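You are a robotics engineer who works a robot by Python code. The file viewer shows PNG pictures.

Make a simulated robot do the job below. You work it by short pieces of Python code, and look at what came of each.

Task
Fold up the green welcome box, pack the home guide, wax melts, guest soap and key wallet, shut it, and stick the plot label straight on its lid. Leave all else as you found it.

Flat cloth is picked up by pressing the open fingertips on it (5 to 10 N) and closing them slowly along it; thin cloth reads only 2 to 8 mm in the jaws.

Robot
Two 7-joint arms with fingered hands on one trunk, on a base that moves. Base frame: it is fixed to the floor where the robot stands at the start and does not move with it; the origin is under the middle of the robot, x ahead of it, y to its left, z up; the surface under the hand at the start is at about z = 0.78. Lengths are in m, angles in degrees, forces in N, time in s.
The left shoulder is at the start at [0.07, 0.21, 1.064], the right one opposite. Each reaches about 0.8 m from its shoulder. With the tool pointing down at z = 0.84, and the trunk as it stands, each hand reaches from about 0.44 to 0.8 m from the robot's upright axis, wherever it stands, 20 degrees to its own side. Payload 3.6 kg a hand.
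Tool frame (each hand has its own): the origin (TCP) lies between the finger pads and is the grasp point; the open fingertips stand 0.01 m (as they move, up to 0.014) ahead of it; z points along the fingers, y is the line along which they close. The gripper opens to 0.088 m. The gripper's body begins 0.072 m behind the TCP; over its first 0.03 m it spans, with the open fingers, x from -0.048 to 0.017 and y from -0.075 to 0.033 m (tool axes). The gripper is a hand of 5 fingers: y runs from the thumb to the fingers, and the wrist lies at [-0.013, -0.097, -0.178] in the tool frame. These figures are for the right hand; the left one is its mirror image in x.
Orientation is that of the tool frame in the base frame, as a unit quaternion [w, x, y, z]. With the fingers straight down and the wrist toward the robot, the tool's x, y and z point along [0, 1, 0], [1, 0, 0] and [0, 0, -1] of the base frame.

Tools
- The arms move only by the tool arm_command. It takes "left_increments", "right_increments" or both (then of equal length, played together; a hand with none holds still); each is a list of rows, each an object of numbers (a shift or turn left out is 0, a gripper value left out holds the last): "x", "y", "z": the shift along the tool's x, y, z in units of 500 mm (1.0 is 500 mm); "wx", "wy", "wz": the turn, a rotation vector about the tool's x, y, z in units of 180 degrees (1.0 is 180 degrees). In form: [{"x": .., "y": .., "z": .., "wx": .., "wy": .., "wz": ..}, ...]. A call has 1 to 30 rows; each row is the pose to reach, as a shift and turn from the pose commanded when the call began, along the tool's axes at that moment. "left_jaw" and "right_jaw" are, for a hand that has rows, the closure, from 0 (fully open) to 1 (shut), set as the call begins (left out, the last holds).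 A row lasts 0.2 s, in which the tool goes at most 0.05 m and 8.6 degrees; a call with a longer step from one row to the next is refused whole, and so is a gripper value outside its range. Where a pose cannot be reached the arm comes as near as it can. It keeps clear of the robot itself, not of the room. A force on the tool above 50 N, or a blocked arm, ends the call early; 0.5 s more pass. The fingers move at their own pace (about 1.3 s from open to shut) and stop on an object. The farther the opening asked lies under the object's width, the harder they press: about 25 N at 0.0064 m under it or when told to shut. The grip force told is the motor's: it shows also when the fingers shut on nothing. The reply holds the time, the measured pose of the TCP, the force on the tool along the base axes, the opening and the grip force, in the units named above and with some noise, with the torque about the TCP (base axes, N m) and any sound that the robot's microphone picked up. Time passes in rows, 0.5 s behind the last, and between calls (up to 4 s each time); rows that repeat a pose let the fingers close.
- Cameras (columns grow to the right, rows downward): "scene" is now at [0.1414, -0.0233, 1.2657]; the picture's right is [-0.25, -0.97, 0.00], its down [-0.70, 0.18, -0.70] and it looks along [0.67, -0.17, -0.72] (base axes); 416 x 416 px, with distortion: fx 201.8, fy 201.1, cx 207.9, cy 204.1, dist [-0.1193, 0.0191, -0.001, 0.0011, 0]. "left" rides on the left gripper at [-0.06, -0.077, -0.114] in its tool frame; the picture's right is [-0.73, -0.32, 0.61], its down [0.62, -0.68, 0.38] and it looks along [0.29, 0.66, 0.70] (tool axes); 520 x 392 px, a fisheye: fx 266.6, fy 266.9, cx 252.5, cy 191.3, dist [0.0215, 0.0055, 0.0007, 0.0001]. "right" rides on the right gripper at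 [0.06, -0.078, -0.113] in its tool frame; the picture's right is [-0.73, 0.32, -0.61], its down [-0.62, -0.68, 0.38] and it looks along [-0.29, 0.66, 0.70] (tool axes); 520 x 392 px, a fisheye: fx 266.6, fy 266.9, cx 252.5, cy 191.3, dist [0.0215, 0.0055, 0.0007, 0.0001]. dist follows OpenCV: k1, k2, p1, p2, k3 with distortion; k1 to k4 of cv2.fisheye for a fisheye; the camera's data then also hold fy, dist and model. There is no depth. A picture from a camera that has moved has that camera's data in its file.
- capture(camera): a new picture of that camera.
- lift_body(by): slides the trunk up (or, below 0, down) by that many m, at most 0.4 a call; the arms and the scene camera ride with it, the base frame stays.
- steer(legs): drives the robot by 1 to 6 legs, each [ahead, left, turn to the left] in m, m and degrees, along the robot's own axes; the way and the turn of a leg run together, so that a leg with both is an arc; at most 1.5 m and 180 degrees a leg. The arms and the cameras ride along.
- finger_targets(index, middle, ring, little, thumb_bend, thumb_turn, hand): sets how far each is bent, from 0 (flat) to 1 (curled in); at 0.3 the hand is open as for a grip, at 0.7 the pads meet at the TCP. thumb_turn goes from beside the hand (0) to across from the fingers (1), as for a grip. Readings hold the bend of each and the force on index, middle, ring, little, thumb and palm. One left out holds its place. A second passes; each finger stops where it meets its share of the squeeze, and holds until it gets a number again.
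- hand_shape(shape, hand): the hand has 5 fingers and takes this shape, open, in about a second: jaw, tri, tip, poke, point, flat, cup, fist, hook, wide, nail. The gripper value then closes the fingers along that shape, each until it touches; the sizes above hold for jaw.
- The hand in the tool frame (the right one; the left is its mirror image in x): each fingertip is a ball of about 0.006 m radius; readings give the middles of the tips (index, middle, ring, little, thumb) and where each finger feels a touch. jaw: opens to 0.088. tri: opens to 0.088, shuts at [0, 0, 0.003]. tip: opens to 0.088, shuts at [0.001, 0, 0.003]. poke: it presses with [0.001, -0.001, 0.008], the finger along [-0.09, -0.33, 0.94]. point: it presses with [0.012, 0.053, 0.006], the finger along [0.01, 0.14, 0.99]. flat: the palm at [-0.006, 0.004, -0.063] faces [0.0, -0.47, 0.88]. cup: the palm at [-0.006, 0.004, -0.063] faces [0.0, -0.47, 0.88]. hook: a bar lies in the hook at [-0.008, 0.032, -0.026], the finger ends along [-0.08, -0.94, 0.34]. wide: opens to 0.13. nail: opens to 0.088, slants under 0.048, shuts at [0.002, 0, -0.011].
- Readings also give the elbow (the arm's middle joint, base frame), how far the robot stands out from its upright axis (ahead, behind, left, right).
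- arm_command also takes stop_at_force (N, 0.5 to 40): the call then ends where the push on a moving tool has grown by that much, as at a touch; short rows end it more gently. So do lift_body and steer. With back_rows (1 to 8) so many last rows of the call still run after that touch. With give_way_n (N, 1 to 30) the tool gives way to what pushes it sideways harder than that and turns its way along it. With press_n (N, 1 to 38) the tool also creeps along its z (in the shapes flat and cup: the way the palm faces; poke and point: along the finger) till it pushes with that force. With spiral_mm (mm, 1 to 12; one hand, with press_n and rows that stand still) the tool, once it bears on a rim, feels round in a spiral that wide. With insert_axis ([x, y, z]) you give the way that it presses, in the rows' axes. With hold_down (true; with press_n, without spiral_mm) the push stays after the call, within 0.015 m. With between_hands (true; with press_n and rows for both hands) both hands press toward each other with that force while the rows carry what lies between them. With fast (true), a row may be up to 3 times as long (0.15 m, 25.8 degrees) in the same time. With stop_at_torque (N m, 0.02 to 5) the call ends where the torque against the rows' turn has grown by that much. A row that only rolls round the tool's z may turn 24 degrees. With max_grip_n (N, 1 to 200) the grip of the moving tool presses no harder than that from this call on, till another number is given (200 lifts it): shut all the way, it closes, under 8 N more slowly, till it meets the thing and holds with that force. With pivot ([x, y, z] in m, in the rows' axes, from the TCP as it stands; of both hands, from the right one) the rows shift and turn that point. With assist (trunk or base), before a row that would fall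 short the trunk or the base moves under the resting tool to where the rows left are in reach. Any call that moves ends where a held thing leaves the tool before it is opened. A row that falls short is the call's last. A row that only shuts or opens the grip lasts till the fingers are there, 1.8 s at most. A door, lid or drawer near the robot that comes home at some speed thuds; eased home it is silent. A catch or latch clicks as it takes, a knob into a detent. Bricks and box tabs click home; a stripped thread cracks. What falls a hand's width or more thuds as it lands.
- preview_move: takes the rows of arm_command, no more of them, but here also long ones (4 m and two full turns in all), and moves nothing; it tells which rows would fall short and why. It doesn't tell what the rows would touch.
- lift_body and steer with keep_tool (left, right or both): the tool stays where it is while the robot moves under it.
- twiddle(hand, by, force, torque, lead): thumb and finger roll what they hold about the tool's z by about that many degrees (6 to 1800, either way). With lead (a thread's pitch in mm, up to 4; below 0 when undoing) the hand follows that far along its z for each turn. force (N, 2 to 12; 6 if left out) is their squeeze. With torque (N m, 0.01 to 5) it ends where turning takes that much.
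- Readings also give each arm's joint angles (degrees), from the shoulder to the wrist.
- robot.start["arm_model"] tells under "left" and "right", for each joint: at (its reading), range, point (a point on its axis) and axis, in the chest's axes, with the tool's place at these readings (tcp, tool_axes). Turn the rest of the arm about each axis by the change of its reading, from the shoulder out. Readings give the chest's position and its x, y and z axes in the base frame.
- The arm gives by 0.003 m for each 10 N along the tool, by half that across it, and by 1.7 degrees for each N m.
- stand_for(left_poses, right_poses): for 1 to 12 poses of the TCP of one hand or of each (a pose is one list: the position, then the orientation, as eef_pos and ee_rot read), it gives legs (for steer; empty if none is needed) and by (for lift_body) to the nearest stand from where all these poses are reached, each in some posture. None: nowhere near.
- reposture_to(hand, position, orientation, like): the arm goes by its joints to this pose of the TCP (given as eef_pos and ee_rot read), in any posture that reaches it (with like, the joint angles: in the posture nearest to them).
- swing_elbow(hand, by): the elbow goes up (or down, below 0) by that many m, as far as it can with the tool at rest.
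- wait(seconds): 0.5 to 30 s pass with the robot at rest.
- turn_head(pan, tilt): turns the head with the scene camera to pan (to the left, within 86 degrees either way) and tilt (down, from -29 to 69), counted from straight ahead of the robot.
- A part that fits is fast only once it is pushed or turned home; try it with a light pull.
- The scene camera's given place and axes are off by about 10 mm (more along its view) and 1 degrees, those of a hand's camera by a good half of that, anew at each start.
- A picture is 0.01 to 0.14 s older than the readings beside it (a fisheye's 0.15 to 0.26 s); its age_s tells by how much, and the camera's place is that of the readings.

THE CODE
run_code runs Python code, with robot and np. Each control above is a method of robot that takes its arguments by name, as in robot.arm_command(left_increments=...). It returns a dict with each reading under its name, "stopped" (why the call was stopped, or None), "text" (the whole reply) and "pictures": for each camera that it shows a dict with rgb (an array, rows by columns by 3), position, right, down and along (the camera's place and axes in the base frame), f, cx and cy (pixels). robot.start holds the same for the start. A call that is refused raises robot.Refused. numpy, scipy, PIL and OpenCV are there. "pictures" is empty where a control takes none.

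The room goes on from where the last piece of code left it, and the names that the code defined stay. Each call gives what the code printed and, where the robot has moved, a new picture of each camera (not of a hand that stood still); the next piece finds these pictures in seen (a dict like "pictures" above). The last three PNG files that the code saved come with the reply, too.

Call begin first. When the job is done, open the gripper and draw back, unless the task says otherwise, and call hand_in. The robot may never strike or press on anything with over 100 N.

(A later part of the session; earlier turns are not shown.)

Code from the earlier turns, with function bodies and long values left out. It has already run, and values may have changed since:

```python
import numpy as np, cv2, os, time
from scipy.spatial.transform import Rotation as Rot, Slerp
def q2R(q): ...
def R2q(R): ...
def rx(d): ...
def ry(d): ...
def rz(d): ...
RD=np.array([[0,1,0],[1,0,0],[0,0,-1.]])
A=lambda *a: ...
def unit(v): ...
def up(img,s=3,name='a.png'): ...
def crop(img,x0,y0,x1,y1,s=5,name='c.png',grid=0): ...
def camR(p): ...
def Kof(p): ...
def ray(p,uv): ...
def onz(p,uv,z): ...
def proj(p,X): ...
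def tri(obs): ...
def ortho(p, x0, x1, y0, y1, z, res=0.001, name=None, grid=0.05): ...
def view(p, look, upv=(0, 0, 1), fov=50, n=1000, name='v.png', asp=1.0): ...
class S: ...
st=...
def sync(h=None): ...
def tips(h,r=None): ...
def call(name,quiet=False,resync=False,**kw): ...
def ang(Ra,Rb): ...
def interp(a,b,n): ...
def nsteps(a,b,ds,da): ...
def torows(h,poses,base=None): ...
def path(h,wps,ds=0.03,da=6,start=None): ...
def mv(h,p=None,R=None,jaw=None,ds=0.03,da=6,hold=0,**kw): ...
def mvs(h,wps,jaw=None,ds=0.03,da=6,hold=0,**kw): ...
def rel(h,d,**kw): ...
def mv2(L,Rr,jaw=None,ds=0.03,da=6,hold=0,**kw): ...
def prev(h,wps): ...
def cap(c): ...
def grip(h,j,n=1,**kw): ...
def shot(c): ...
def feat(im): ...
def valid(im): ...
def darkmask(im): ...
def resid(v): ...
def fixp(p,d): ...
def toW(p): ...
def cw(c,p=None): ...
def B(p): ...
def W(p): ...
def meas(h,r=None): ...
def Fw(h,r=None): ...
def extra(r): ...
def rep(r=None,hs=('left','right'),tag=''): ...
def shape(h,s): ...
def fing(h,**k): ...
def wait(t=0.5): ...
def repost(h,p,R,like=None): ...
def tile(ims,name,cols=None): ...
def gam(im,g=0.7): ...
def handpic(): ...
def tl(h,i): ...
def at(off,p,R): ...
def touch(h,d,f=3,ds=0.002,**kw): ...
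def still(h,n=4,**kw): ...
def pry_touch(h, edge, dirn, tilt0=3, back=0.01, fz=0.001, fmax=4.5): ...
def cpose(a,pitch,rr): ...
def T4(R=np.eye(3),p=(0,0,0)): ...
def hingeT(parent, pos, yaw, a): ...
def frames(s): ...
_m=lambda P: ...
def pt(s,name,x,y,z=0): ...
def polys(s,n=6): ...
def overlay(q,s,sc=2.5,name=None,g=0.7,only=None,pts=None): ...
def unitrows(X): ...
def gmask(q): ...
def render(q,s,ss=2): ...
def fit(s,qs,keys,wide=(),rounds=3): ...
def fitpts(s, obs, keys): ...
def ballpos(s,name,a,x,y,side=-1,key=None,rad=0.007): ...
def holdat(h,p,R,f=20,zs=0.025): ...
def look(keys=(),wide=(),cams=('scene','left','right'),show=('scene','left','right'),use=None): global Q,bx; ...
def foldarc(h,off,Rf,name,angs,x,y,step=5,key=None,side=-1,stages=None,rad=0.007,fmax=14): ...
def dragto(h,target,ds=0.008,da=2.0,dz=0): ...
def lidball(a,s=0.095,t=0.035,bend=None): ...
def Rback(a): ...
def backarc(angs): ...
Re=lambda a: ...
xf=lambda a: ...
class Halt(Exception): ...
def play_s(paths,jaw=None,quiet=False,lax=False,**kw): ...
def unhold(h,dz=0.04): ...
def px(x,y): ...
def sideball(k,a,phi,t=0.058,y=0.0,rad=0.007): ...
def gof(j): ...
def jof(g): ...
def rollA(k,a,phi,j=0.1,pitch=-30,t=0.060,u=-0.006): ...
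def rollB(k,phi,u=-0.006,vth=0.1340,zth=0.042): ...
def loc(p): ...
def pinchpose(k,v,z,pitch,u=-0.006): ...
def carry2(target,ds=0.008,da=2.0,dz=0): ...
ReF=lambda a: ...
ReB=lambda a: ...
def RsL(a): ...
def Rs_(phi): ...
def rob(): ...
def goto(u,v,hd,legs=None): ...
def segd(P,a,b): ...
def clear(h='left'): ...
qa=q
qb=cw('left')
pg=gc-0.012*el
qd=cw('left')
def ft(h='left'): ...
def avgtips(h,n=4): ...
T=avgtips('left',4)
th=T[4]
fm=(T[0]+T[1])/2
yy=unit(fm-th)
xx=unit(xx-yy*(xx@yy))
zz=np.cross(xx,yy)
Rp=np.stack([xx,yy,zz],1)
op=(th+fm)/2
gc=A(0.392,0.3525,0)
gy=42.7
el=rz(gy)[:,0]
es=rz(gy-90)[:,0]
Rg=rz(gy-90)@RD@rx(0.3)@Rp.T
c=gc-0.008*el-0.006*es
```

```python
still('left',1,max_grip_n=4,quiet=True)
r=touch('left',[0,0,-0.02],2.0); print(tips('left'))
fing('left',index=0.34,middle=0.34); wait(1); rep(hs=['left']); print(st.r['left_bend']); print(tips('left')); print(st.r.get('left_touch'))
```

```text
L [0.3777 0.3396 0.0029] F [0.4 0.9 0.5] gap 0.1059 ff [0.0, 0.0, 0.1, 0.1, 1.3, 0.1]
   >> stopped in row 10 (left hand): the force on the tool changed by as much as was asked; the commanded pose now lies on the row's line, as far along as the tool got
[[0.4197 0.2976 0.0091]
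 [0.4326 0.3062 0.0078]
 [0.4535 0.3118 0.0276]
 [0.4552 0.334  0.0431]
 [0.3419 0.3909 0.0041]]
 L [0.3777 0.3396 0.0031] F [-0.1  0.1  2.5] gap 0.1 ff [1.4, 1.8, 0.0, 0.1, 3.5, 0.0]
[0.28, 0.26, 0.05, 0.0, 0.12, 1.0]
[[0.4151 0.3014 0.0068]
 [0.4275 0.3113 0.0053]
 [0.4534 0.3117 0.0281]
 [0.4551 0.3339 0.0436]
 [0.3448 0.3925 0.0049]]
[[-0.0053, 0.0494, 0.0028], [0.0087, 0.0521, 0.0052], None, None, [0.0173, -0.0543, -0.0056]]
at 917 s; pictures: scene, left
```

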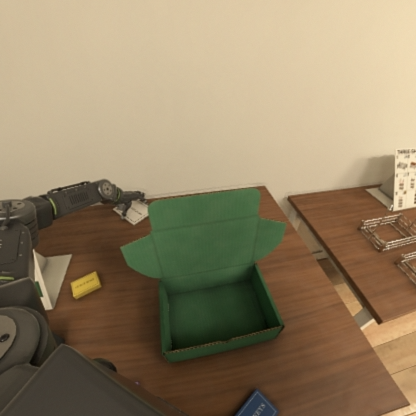

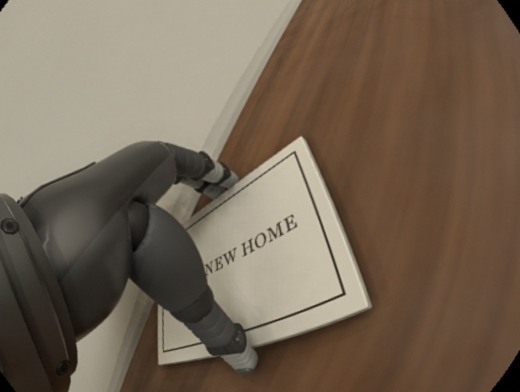

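```python
sync('left'); p0,R0=st.cmd['left']; c0=p0+R0@op; print(c0)
def cage(u,v,dy,z=None): return at(op,A(u,v,c0[2] if z is None else z),rz(dy)@R0)
for w in [cage(0.355,0.335,5),cage(0.335,0.32,25),cage(0.31,0.32,47.3)]:
    mv('left',*w,ds=0.006,da=2.5,lax=True); clear('left')
    if st.r['stopped']: break
print(tips('left')); print(st.r.get('left_touch'))
```

```text
[0.3797 0.3502 0.0044]
 L [0.3561 0.3244 0.0037] F [0.9 0.6 1. ] gap 0.1005 ff [1.1, 1.1, 0.0, 0.0, 2.4, 0.0]
elbow [0.0284 0.5163 0.2903] wrist [0.2684 0.3927 0.1737] fore-sheet 0.071 fore-box 0.204 cam-box 0.239
 L [0.3377 0.3103 0.003 ] F [0.  1.3 2.5] gap 0.1003 ff [1.1, 1.1, 0.0, 0.0, 2.9, 0.0]
elbow [0.0249 0.5177 0.2925] wrist [0.2312 0.3448 0.1725] fore-sheet 0.087 fore-box 0.175 cam-box 0.225
 L [0.3182 0.3125 0.003 ] F [ 0.7 -0.4  2. ] gap 0.1004 ff [1.2, 1.6, 0.1, 0.1, 2.3, 0.1]
elbow [0.0325 0.5102 0.2905] wrist [0.2072 0.3042 0.1729] fore-sheet 0.097 fore-box 0.149 cam-box 0.228
[[0.371  0.3135 0.0075]
 [0.3724 0.3282 0.0053]
 [0.3904 0.3484 0.0278]
 [0.3755 0.3649 0.0433]
 [0.256  0.3246 0.0065]]
[[-0.0051, 0.0479, 0.0005], [0.0091, 0.052, 0.0058], None, None, [0.0179, -0.0537, -0.0056]]
at 923 s; pictures: scene, left
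```

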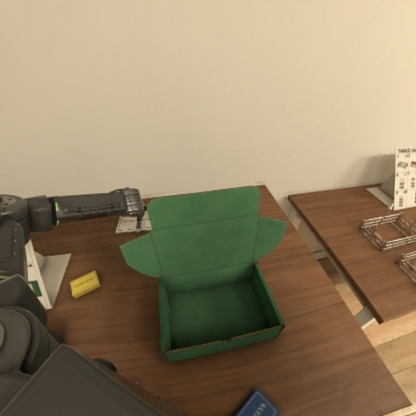

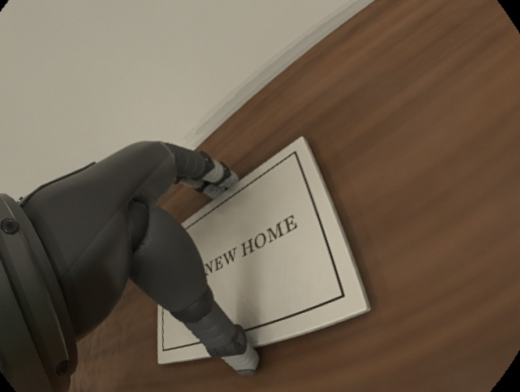

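```python
qd=cw('left'); ortho(qd,0.22,0.42,0.22,0.44,0.006,0.0003,'g3.png',grid=0.02)
sync('left')
r=rel('left',[0,0,0.012],ds=0.002,hold=3,lax=True); print(tips('left'),st.r['left_bend'],st.r.get('left_touch'))
qe=cw('left'); tile([gam(qd['rgb']),gam(qe['rgb'])],'t.png')
```

```text
L [0.318  0.311  0.0098] F [-1.1 -0.1  0.7] gap 0.0969 ff [0.0, 0.0, 0.0, 0.0, 0.0, 0.0]
   >> stopped in row 6 (left hand): the held thing left the tool; the commanded pose is now the measured one
[[0.3694 0.3127 0.0128]
 [0.3705 0.3279 0.0119]
 [0.39   0.3473 0.0347]
 [0.375  0.3637 0.0501]
 [0.2574 0.3207 0.011 ]] [0.3, 0.27, 0.05, 0.0, 0.1, 1.0] None
at 925 s; pictures: scene, left, g3.png, t.png
```

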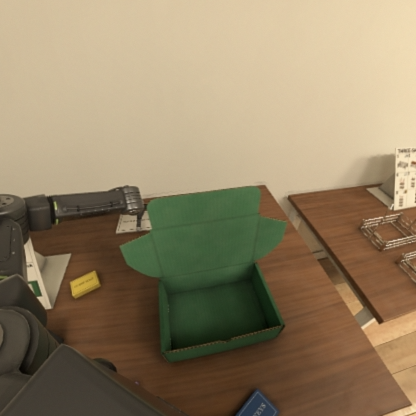

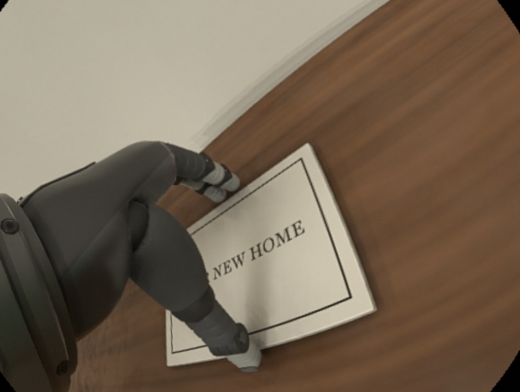

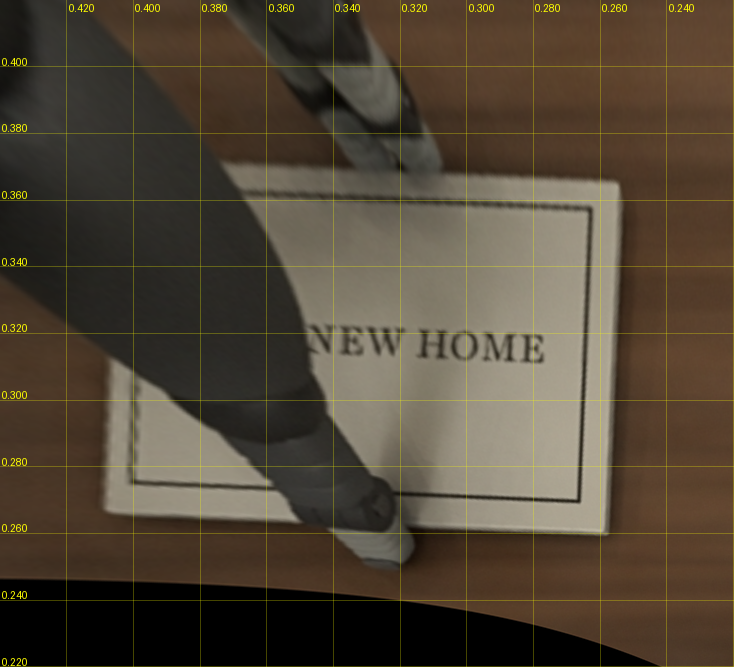

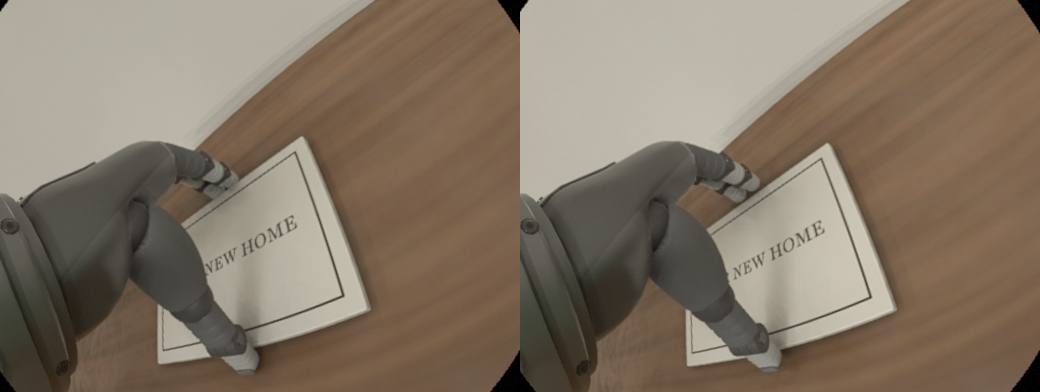

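```python
sync('left'); rel('left',[0,0,0.03],ds=0.01,quiet=True); fing('left',index=0.2,middle=0.2)
def goto_keep(u,v,hd=None,keep='left'):
    c,h0=rob(); d=rz(-h0)[:2,:2]@(A(u,v)-c); L=[[float(d[0]),float(d[1]),0.0]]
    if hd is not None and abs(hd-h0)>0.5: L.append([0,0,float(hd-h0)])
    r=call('steer',legs=L,keep_tool=keep,resync=True); print('robot',rob()); return r
goto_keep(-0.47,0.125); rep(); clear('left')
qd=cw('left'); ortho(qd,0.22,0.42,0.22,0.44,0.006,0.0003,'g3.png',grid=0.02); print(tips('left'))
```

```text
robot (array([-0.471 ,  0.1264]), -35.0)
 L [0.3187 0.3122 0.0394] F [-0.2  0.3  0.3] gap 0.1027 ff [0.1, 0.0, 0.1, 0.0, 0.1, 0.0]
 R [-0.3452 -0.3315  0.2254] F [0.1 1.3 0.2] gap 0.0343 ff [0.1, 0.1, 0.0, 0.1, 0.0, 0.0]
elbow [-0.0402  0.4333  0.2956] wrist [0.2074 0.3037 0.2091] fore-sheet 0.176 fore-box 0.106 cam-box 0.226
[[0.3759 0.3139 0.0452]
 [0.38   0.3305 0.0444]
 [0.3907 0.3485 0.0643]
 [0.3757 0.3649 0.0797]
 [0.2582 0.322  0.0406]]
at 930 s; pictures: scene, right, left, g3.png
```

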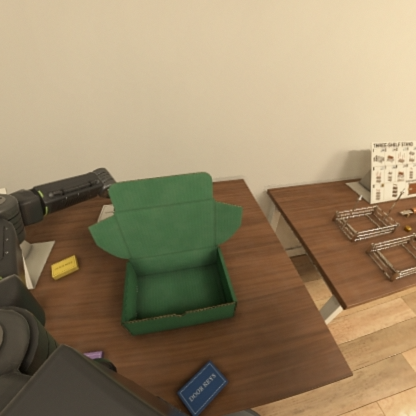

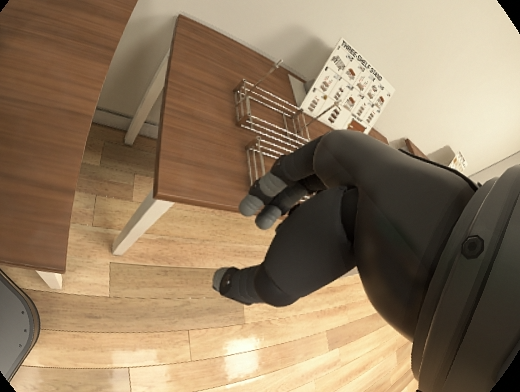

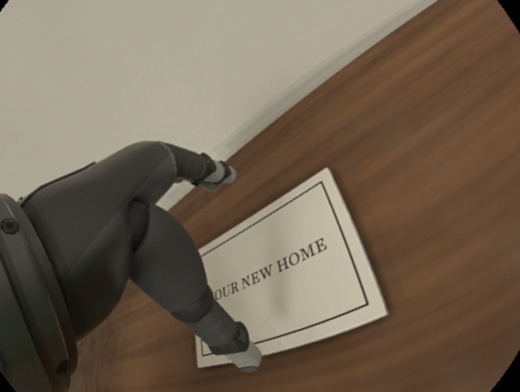

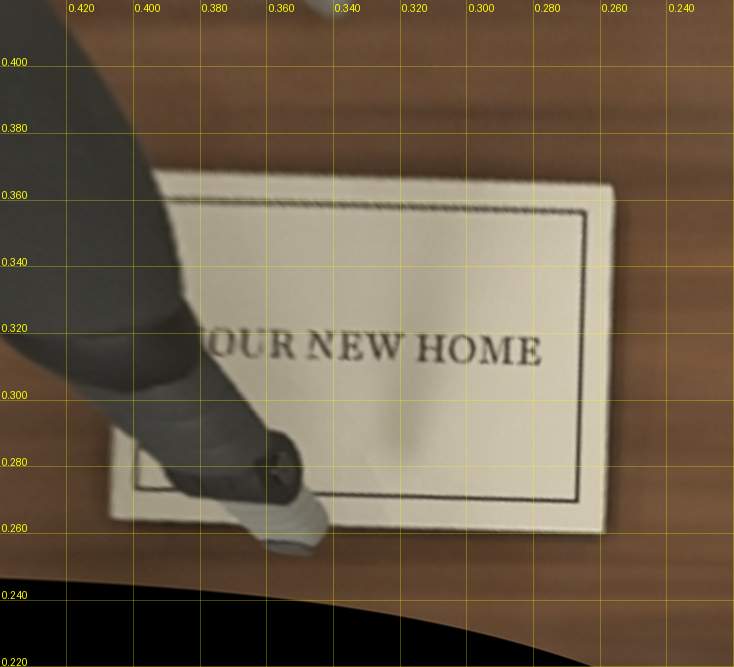

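```python
fing('left',index=0.13,middle=0.15,thumb_bend=0.0); wait(0.5)
Rc=rz(-1.7)@RD@rx(0.3)@Rp.T
mv('left',*at(op,A(0.3085,0.3315,0.02),Rc),ds=0.01,hold=2,quiet=True); print(tips('left'))
r=touch('left',[0,0,-0.02],2.0)
fing('left',index=0.34,middle=0.34); wait(1); rep(hs=['left']); print(tips('left'))
sync('left'); p0,R0=st.cmd['left']; c0=p0+R0@op; print(c0); R0=rz(1.7)@Rc; c0[2]+=0.0003
for w in [cage(0.27,0.33,-20),cage(0.22,0.33,-45),cage(0.17,0.33,-80)]:
    mv('left',*w,ds=0.006,da=2.5,lax=True); clear('left')
    if st.r['stopped']: break
```

```text
[[0.3714 0.3198 0.0247]
 [0.3833 0.3355 0.0283]
 [0.3871 0.354  0.0439]
 [0.3725 0.3708 0.0593]
 [0.2492 0.3332 0.0219]]
 L [0.3137 0.3206 0.0019] F [0.8 0.3 1.2] gap 0.1075 ff [0.7, 0.0, 0.0, 0.0, 0.8, 0.1]
   >> stopped in row 10 (left hand): the force on the tool changed by as much as was asked; the commanded pose now lies on the row's line, as far along as the tool got
 L [0.3128 0.3207 0.0025] F [-0.5  0.3  2.7] gap 0.101 ff [1.8, 0.8, 0.1, 0.0, 3.6, 0.0]
[[0.3642 0.3212 0.0066]
 [0.3698 0.3354 0.0064]
 [0.3855 0.3551 0.0279]
 [0.3709 0.3719 0.0433]
 [0.2499 0.3341 0.0065]]
[0.3066 0.3296 0.0037]
 L [0.3041 0.3214 0.0032] F [-2.3  0.   2.1] gap 0.1005 ff [0.4, 1.8, 0.1, 0.1, 0.5, 0.0]
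   >> stopped in row 4 (left hand): the held thing left the tool; the commanded pose is now the measured one
elbow [-0.0502  0.4455  0.2885] wrist [0.1913 0.3252 0.1721] fore-sheet 0.163 fore-box 0.105 cam-box 0.207
at 940 s; pictures: scene, left
```

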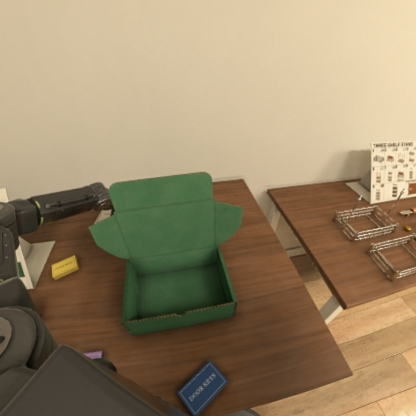

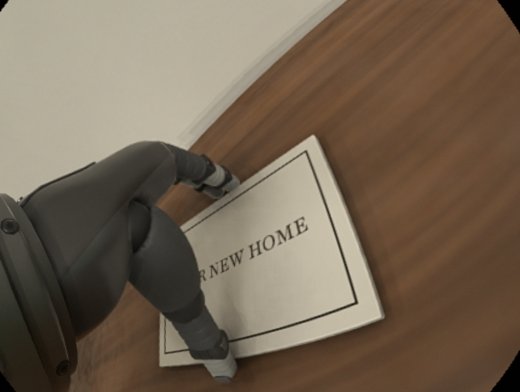

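```python
fing('left',index=0.4,middle=0.4,thumb_bend=0.2); wait(0.5); rep(hs=['left']); print(tips('left'),st.r['left_bend'])
def drag(ws):
    for w in ws:
        for t in range(3):
            mv('left',*w,ds=0.006,da=2.5,lax=True,quiet=True)
            if not st.r['stopped']: break
            wait(1); rep(hs=['left'])
            if st.r['left_finger_gap']<0.096 or st.r['left_finger forces'][4]<0.8: print('lost'); return False
        rep(hs=['left']); clear('left')
    return True
drag([cage(0.27,0.33,-20),cage(0.22,0.33,-45),cage(0.17,0.33,-80)])
```

```text
L [0.3037 0.3218 0.0037] F [-1.4  0.2  4.1] gap 0.0975 ff [1.9, 0.0, 0.0, 0.0, 4.4, 0.0]
[[0.354  0.3169 0.0057]
 [0.36   0.3327 0.0062]
 [0.3791 0.3504 0.0287]
 [0.3659 0.3683 0.0441]
 [0.2458 0.3496 0.0095]] [0.29, 0.25, 0.05, 0.0, 0.0, 1.0]
 L [0.2746 0.319  0.0025] F [0.7 0.5 3.1] gap 0.0985 ff [2.1, 0.0, 0.0, 0.0, 2.8, 0.0]
elbow [-0.0703  0.4699  0.2924] wrist [0.166  0.3473 0.1718] fore-sheet 0.151 fore-box 0.114 cam-box 0.164
 L [0.2201 0.3182 0.0031] F [1.  0.1 2.7] gap 0.0987 ff [2.2, 0.1, 0.0, 0.0, 2.7, 0.0]
elbow [-0.1003  0.4978  0.306 ] wrist [0.1348 0.3905 0.1727] fore-sheet 0.129 fore-box 0.134 cam-box 0.107
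 L [0.163  0.321  0.0037] F [0.7 0.2 3. ] gap 0.0988 ff [1.9, 0.1, 0.0, 0.0, 3.0, 0.0]
elbow [-0.1133  0.5062  0.3071] wrist [0.1339 0.4296 0.1729] fore-sheet 0.101 fore-box 0.162 cam-box 0.114
at 949 s; pictures: scene, left
```

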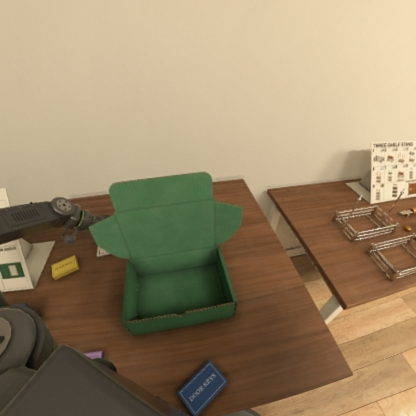

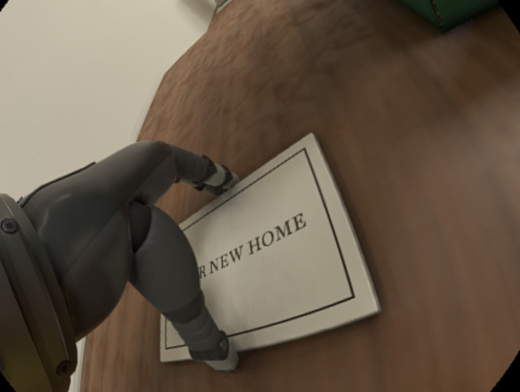

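```python
qd=cw('left'); ortho(qd,-0.05,0.28,0.20,0.52,0.006,0.0004,'g3.png',grid=0.02)
ok=drag([cage(0.10,0.328,-80),cage(0.02,0.328,-80),cage(-0.05,0.335,-80)])
qe=cw('left'); ortho(qe,-0.30,0.08,0.18,0.56,0.006,0.0004,'g4.png',grid=0.02)
```

```text
L [0.0932 0.3194 0.0026] F [ 1.4 -0.5  2.8] gap 0.0992 ff [2.2, 0.2, 0.1, 0.0, 2.3, 0.0]
elbow [-0.1627  0.5348  0.3218] wrist [0.0642 0.4273 0.1722] fore-sheet 0.118 fore-box 0.140 cam-box 0.097
 L [0.0141 0.3188 0.0036] F [ 1.1 -0.6  1.3] gap 0.0991 ff [2.1, 0.0, 0.1, 0.0, 2.2, 0.0]
elbow [-0.2153  0.5528  0.3456] wrist [-0.0149  0.4267  0.1732] fore-sheet 0.152 fore-box 0.136 cam-box 0.131
 L [-0.0571  0.324   0.0025] F [ 1.9 -0.4  2.1] gap 0.0987 ff [1.9, 0.0, 0.1, 0.1, 2.0, 0.0]
elbow [-0.2691  0.56    0.3613] wrist [-0.0858  0.4323  0.1719] fore-sheet 0.194 fore-box 0.171 cam-box 0.154
at 958 s; pictures: scene, left, g3.png, g4.png
```

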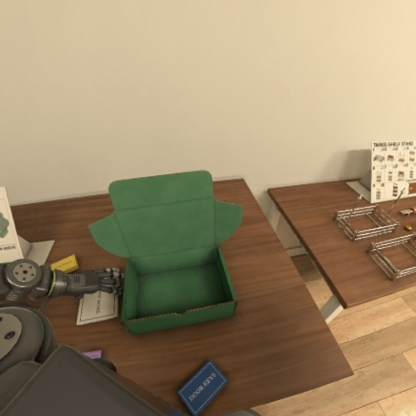

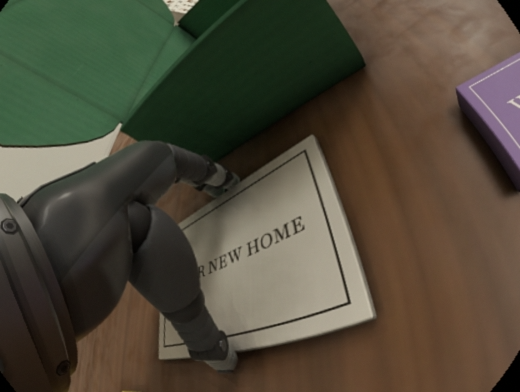

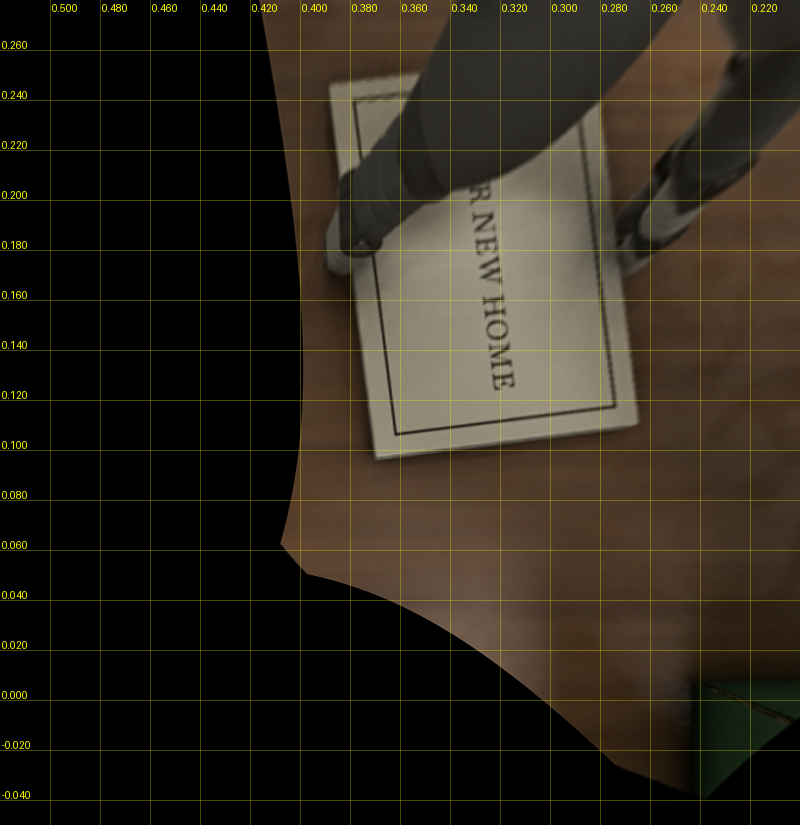

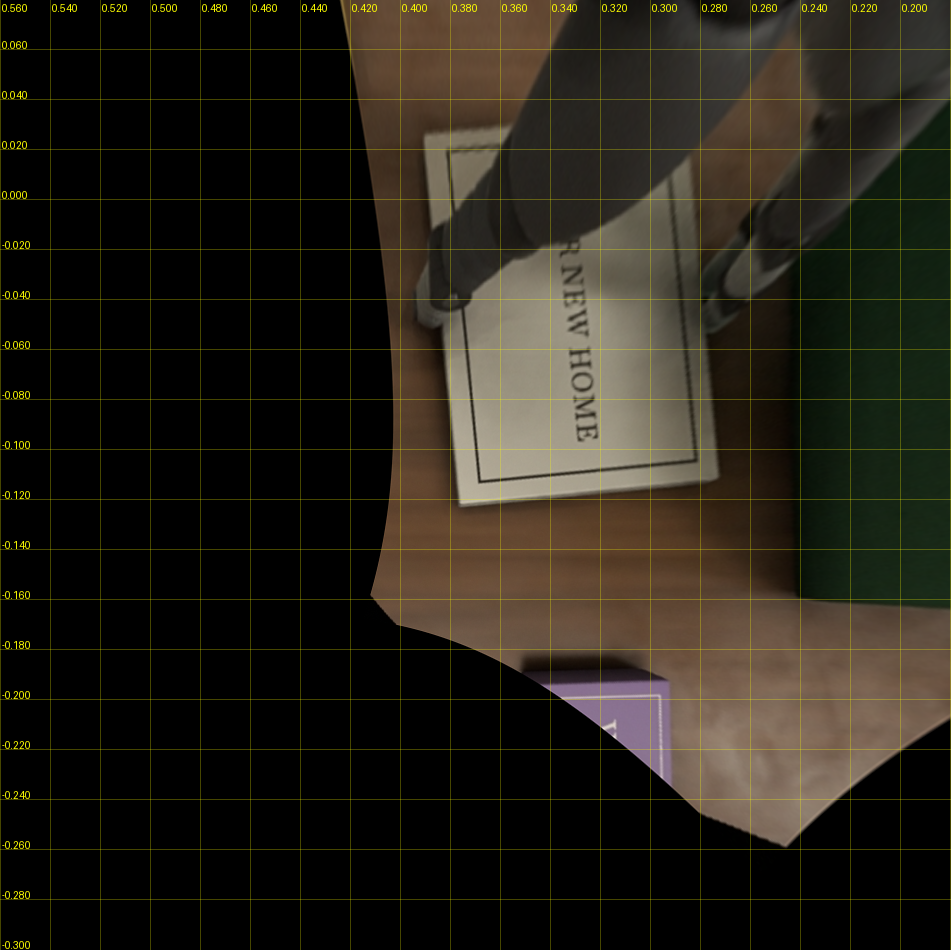

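```python
fing('left',index=0.15,middle=0.15,thumb_bend=0.0); sync('left')
rel('left',[0,0,0.02],ds=0.005,quiet=True,lax=True); sync('left'); rel('left',[-0.03,0.02,0.11],lax=True)
shape('left','jaw')
goto(-0.76,0.16,0); call('turn_head',pan=10,tilt=45); rep(); clear('left')
```

```text
!! off left [ 0.0053 -0.0013 -0.0111] 0.6
 L [-0.0813  0.3433  0.121 ] F [-0.1  0.4 -0.2] gap 0.1049 ff [0.0, 0.0, 0.0, 0.0, 0.1, 0.0]
   >> left hand out of reach, approached as far as the arm can: row 4 (row 4: joint 2 at its end (1 is at the shoulder); short by 0.011 m and 0.0 degrees)
robot (array([-0.7628,  0.1589]), -0.3000000000000007)
 L [-0.5657  0.5617  0.123 ] F [-0.4  0.   0.1] gap 0.0818 ff [0.0, 0.1, 0.0, 0.1, 0.0, 0.1]
 R [-0.3987 -0.1436  0.2237] F [-0.  -0.2 -0.1] gap 0.0343 ff [0.0, 0.0, 0.1, 0.0, 0.0, 0.0]
elbow [-0.905   0.5612  0.4138] wrist [-0.6502  0.6339  0.293 ] fore-sheet 0.718 fore-box 0.670 cam-box 0.629
at 969 s; pictures: scene, right, left
```

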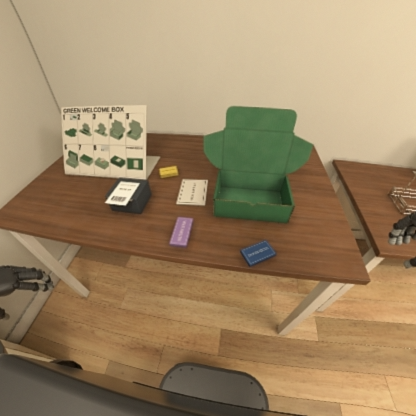

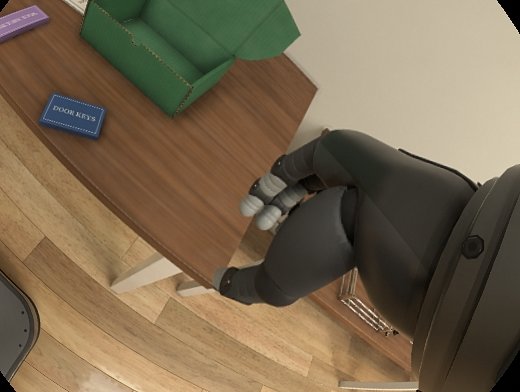

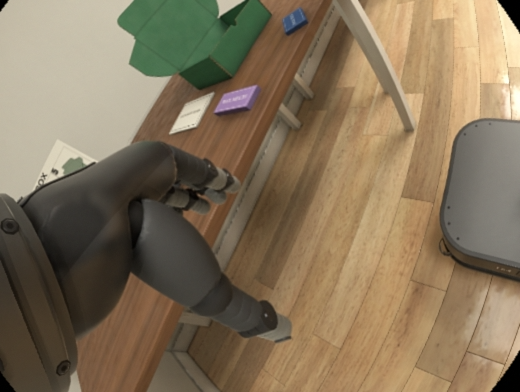

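```python
sync('left'); Rw=rz(-88)@RD
print(prev('left',[(A(-0.40,0.40,0.12),rz(-70)@RD),(A(-0.24,0.324,0.09),Rw),(A(-0.24,0.324,0.01),Rw)]))
mv('left',A(-0.40,0.38,0.10),rz(-60)@RD,quiet=True); qa=cw('left')
mv('left',A(-0.25,0.324,0.08),Rw); clear('left'); qb=cw('left')
ortho(qa,-0.37,-0.14,0.20,0.44,0.018,0.0003,'g1.png',grid=0.02); ortho(qb,-0.37,-0.14,0.20,0.44,0.018,0.0003,'g2.png',grid=0.02); print(qa['position'],qb['position'])
```

```text
every row is in reach
   !! off left [-0.1098  0.1244  0.014 ] 15.8
 L [-0.5098  0.5044  0.114 ] F [ 0.2 -0.   0.7] gap 0.0818 ff [0.1, 0.0, 0.0, 0.0, 0.0, 0.0]
   >> left hand out of reach, approached as far as the arm can: row 4 (row 4: joint 4 at its end (1 is at the shoulder); short by 0.028 m and 3.0 degrees)
Traceback (most recent call last):
  File "code117", line 3, in <module>
    mv('left',A(-0.40,0.38,0.10),rz(-60)@RD,quiet=True); qa=cw('left')
    ~~^^^^^^^^^^^^^^^^^^^^^^^^^^^^^^^^^^^^^^^^^^^^^^^^^
Halt: move did not go as planned
at 972 s; pictures: scene, left
```

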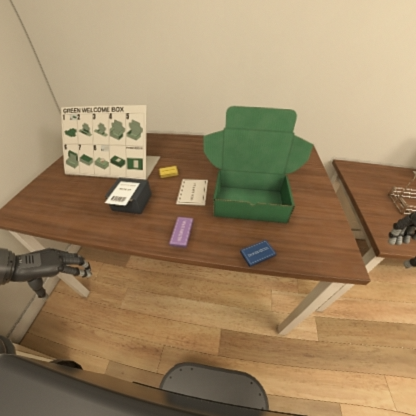

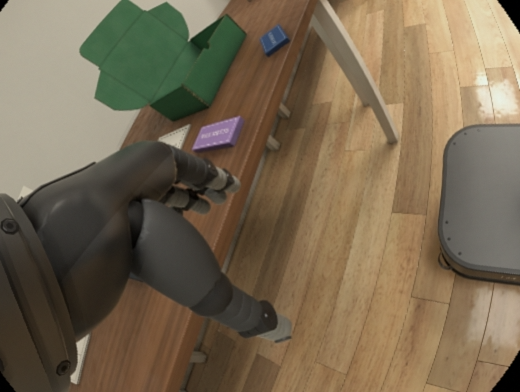

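```python
sync('left')
mv('left',A(-0.39,0.50,0.11),rz(-50)@RD,quiet=True)
mv('left',A(-0.35,0.38,0.09),rz(-60)@RD,quiet=True); qa=cw('left')
mv('left',A(-0.25,0.324,0.08),Rw); clear('left'); qb=cw('left')
ortho(qa,-0.37,-0.14,0.20,0.44,0.018,0.0003,'g1.png',grid=0.02); ortho(qb,-0.37,-0.14,0.20,0.44,0.018,0.0003,'g2.png',grid=0.02); print(qa['position'],qb['position'])
```

```text
!! off left [-0.002  -0.0037 -0.0006] 0.3
 L [-0.252   0.3203  0.0794] F [-0.3 -0.3  0. ] gap 0.0818 ff [0.1, 0.0, 0.1, 0.0, 0.1, 0.0]
Traceback (most recent call last):
  File "code118", line 4, in <module>
    mv('left',A(-0.25,0.324,0.08),Rw); clear('left'); qb=cw('left')
    ~~^^^^^^^^^^^^^^^^^^^^^^^^^^^^^^^
Halt: move did not go as planned
at 979 s; pictures: scene, left
```

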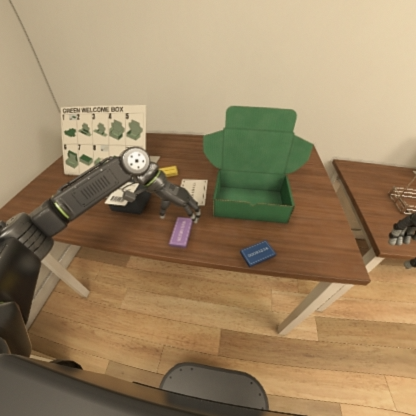

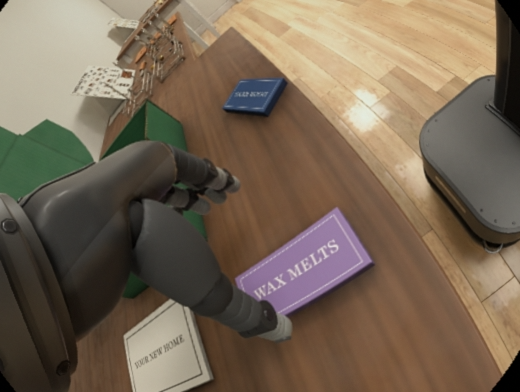

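```python
wait(0.5); sync('left'); clear('left'); qb=cw('left')
ortho(qa,-0.37,-0.14,0.20,0.44,0.018,0.0003,'g1.png',grid=0.02); ortho(qb,-0.37,-0.14,0.20,0.44,0.018,0.0003,'g2.png',grid=0.02); print(qa['position'],qb['position'])
```

```text
elbow [-0.4839  0.576   0.2156] wrist [-0.2418  0.4169  0.2576] fore-sheet 0.359 fore-box 0.268 cam-box 0.252
[-0.4456  0.4111  0.2057] [-0.3199  0.397   0.1951]
at 982 s; pictures: scene, g1.png, g2.png
```

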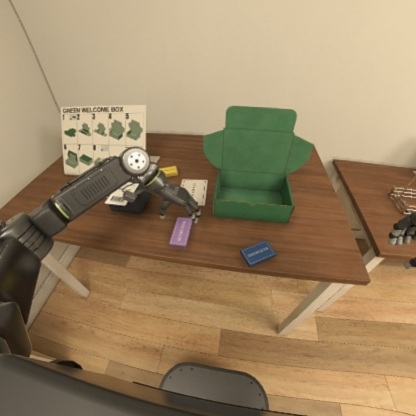

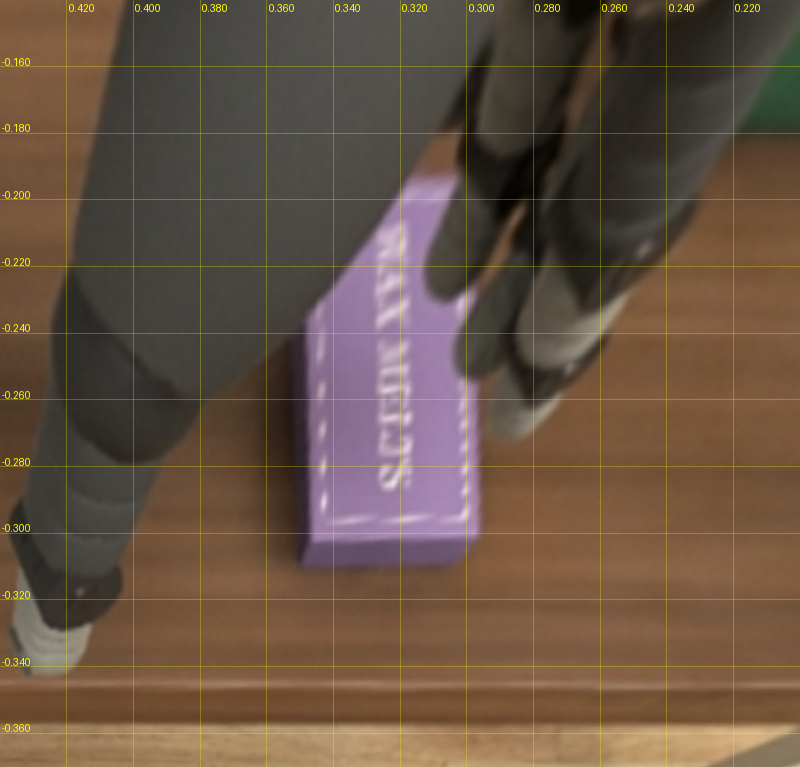

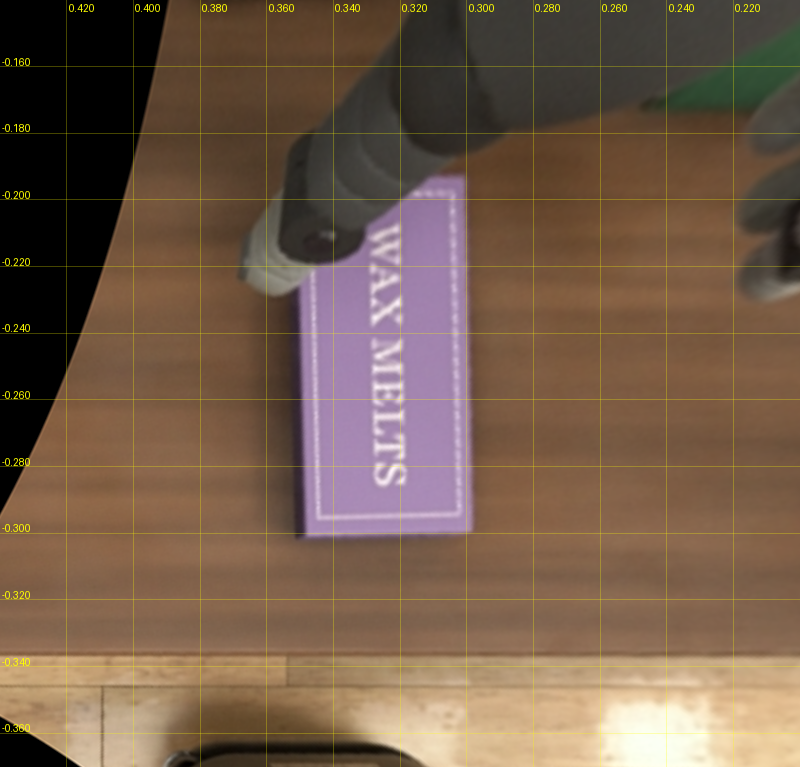

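```python
Rw=rz(1.2-90)@RD; pw=A(-0.247-0.005,0.324,0.011)
mv('left',pw+[0,0,0.03],Rw,jaw=0.17,hold=2,ds=0.015,max_grip_n=12)
mv('left',pw,Rw,ds=0.006,hold=1); print(tips('left'))
grip('left',1.0,4); print(st.r.get('left_touch'))
rel('left',[0,0,0.015],ds=0.005,hold=1)
```

```text
L [-0.2503  0.3256  0.0407] F [0.1 0.6 0.6] gap 0.0729 ff [0.0, 0.0, 0.0, 0.0, 0.1, 0.0]
 L [-0.2504  0.324   0.011 ] F [-0.7  0.1  0.3] gap 0.0729 ff [0.0, 0.1, 0.0, 0.0, 0.0, 0.0]
[[-0.2547  0.2812  0.0072]
 [-0.2403  0.2819  0.0084]
 [-0.2266  0.2816  0.0124]
 [-0.2139  0.2831  0.0242]
 [-0.2512  0.3666  0.0072]]
 L [-0.2504  0.3239  0.0108] F [-0.3 -0.6  0.2] gap 0.0464 ff [5.8, 3.0, 2.0, 0.0, 10.7, 0.1]
[[-0.0054, 0.0252, 0.0032], [0.01, 0.0248, 0.0036], [0.0224, 0.0241, 0.0], None, [-0.0012, -0.0275, 0.0032]]
 L [-0.2503  0.3243  0.0256] F [-0.2  1.   0.1] gap 0.0458 ff [6.1, 3.5, 2.0, 0.0, 11.7, 0.0]
at 990 s; pictures: scene, left
```

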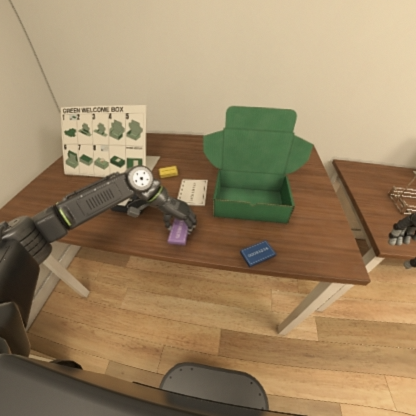

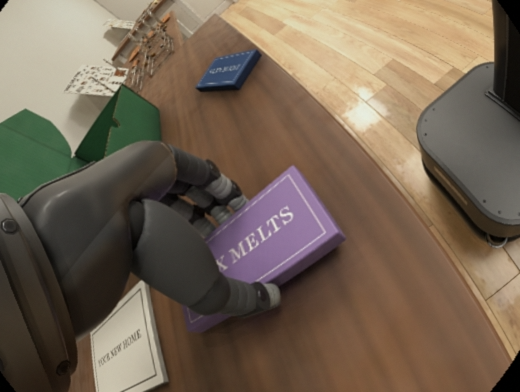

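```python
pw2=A(-0.252,0.215,0.011)
mv('left',pw2+[0,0,0.015],Rw,ds=0.015,hold=1,quiet=True)
r=touch('left',[0,0,-0.02],2.0)
grip('left',0.2,4)
sync('left'); rel('left',[0,0,0.07],ds=0.015)
qb=cw('left'); ortho(qb,-0.37,-0.14,0.02,0.3,0.016,0.0003,'g2.png',grid=0.02)
```

```text
L [-0.2508  0.2154  0.0111] F [ 1.1 -0.2 -0.7] gap 0.0455 ff [6.4, 3.5, 1.8, 0.1, 11.6, 0.0]
   >> stopped in row 10 (left hand): the force on the tool changed by as much as was asked; the commanded pose now lies on the row's line, as far along as the tool got
 L [-0.2509  0.2154  0.0113] F [-0.5 -0.9 -0.7] gap 0.0696 ff [0.0, 0.1, 0.0, 0.0, 0.0, 0.0]
 L [-0.2515  0.2171  0.08  ] F [ 0.6 -0.6 -0.3] gap 0.0696 ff [0.0, 0.1, 0.0, 0.0, 0.0, 0.0]
at 998 s; pictures: scene, left, g2.png
```

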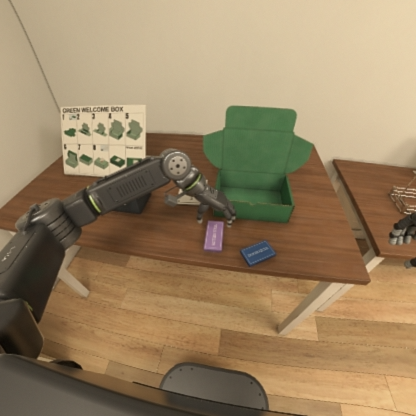

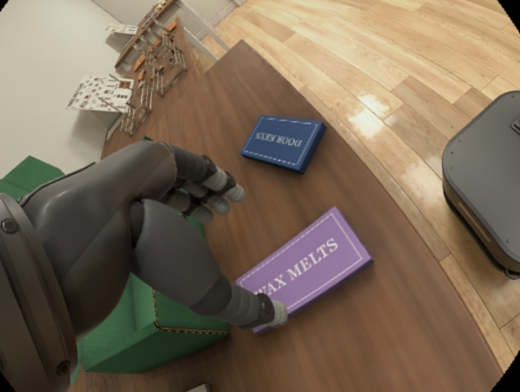

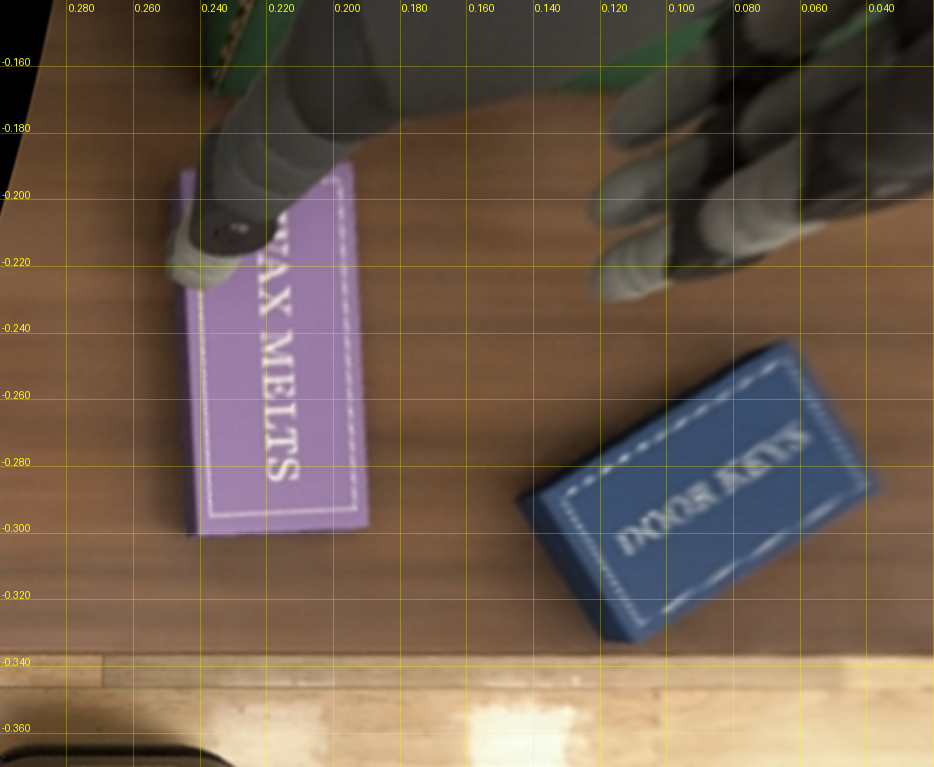

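```python
mv('left',A(-0.27,0.335,0.09),rz(-84.5)@RD,quiet=True,hold=1); shape('left','wide')
goto(-0.63,0.16); 
```

```text
Traceback (most recent call last):
  File "code122", line 2, in <module>
    goto(-0.63,0.16);
    ~~~~^^^^^^^^^^^^
TypeError: goto() missing 1 required positional argument: 'hd'
at 1001 s; pictures: scene, left
```

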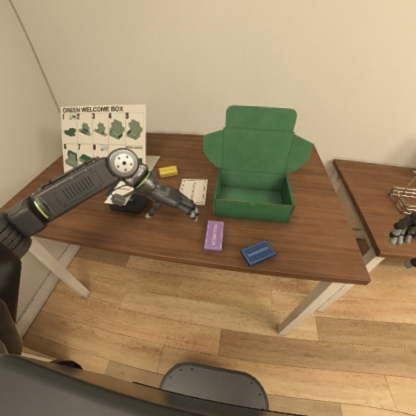

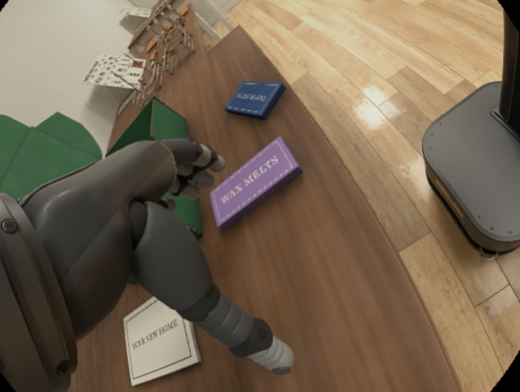

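```python
mv('left',A(-0.27,0.335,0.04),None,jaw=0.07,quiet=True,hold=1)
goto(-0.63,0.16,rob()[1]); rep(); 
mv('left',A(-0.075,0.333,0.035),rz(-84.5)@RD@rx(-0.7),ds=0.015,hold=1); clear('left')
qb=cw('left'); ortho(qb,-0.18,0.06,0.22,0.44,0.006,0.0003,'g2.png',grid=0.02)
```

```text
robot (array([-0.6278,  0.1604]), -0.3000000000000007)
 L [-0.1363  0.3361  0.0389] F [-0.8  0.7 -0.7] gap 0.1216 ff [0.1, 0.1, 0.1, 0.1, 0.0, 0.0]
 R [-0.2636 -0.1425  0.2234] F [-0.1 -0.5  0.7] gap 0.0343 ff [0.0, 0.0, 0.1, 0.0, 0.0, 0.0]
 L [-0.0759  0.3331  0.0343] F [-0.2 -0.3 -0.2] gap 0.1216 ff [0.0, 0.0, 0.0, 0.1, 0.0, 0.1]
elbow [-0.3374  0.5629  0.2109] wrist [-0.072   0.4327  0.2113] fore-sheet 0.197 fore-box 0.166 cam-box 0.184
at 1005 s; pictures: scene, right, left, g2.png
```

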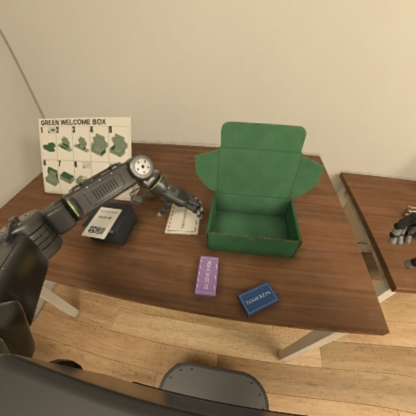

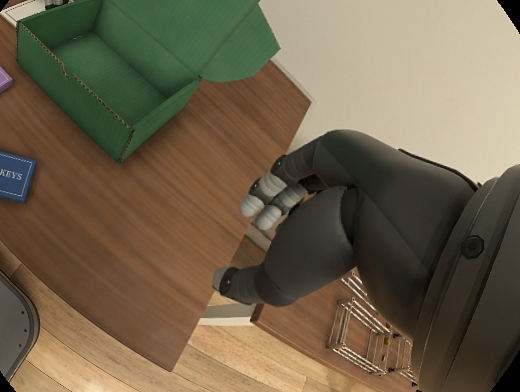

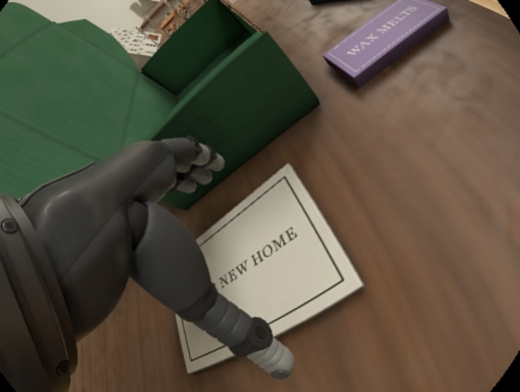

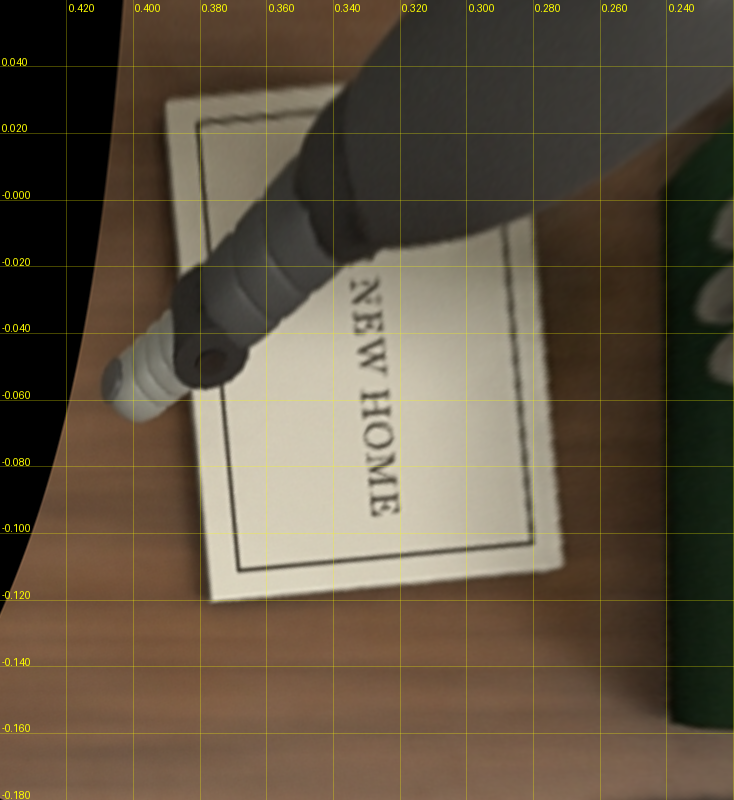

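```python
def gpose(u,v,yaw,z=0.0026): 
    R=rz(yaw)@RD@rx(-0.7); return (A(u,v,z)-0.005*R[:,0],R)
p,R=gpose(-0.040,0.3305,-84.8)
mv('left',p+[0,0,0.012],R,ds=0.01,hold=1,jaw=0.09,quiet=True,max_grip_n=3)
r=touch('left',[0,0,-0.02],2.0); zt=meas('left')[0][2]; print(zt)
mv('left',p*[1,1,0]+[0,0,zt+0.003],R,jaw=0.3,hold=8,lax=True); print(tips('left'))
zc=zt+0.0038
drag([gpose(-0.13,0.35,-80,zc),gpose(-0.20,0.362,-55,zc)])
```

```text
L [-0.0451  0.3302 -0.0008] F [ 0.8 -0.5  0.4] gap 0.1175 ff [0.0, 0.0, 0.1, 0.1, 0.3, 0.0]
   >> stopped in row 10 (left hand): the force on the tool changed by as much as was asked; the commanded pose now lies on the row's line, as far along as the tool got
-0.0008000000000000229
 L [-0.0447  0.3293  0.004 ] F [-1.4  1.7  5.7] gap 0.0977 ff [6.2, 2.2, 2.0, 0.0, 9.1, 0.0]
[[-0.0443  0.2749  0.006 ]
 [-0.0304  0.2722  0.0049]
 [-0.0168  0.2774  0.0056]
 [-0.0053  0.2874  0.0198]
 [-0.0505  0.3883  0.006 ]]
 L [-0.1341  0.3484  0.005 ] F [ 2.2 -0.3  5.4] gap 0.0999 ff [5.5, 2.0, 2.2, 0.1, 6.3, 0.0]
elbow [-0.3893  0.6034  0.1974] wrist [-0.1398  0.4493  0.1812] fore-sheet 0.231 fore-box 0.220 cam-box 0.191
 L [-0.2026  0.3584  0.0061] F [ 3.2 -0.2  5.1] gap 0.1006 ff [5.1, 1.5, 1.6, 0.0, 4.9, 0.0]
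elbow [-0.4588  0.6526  0.2287] wrist [-0.2495  0.4481  0.1822] fore-sheet 0.324 fore-box 0.254 cam-box 0.212
at 1018 s; pictures: scene, left
```

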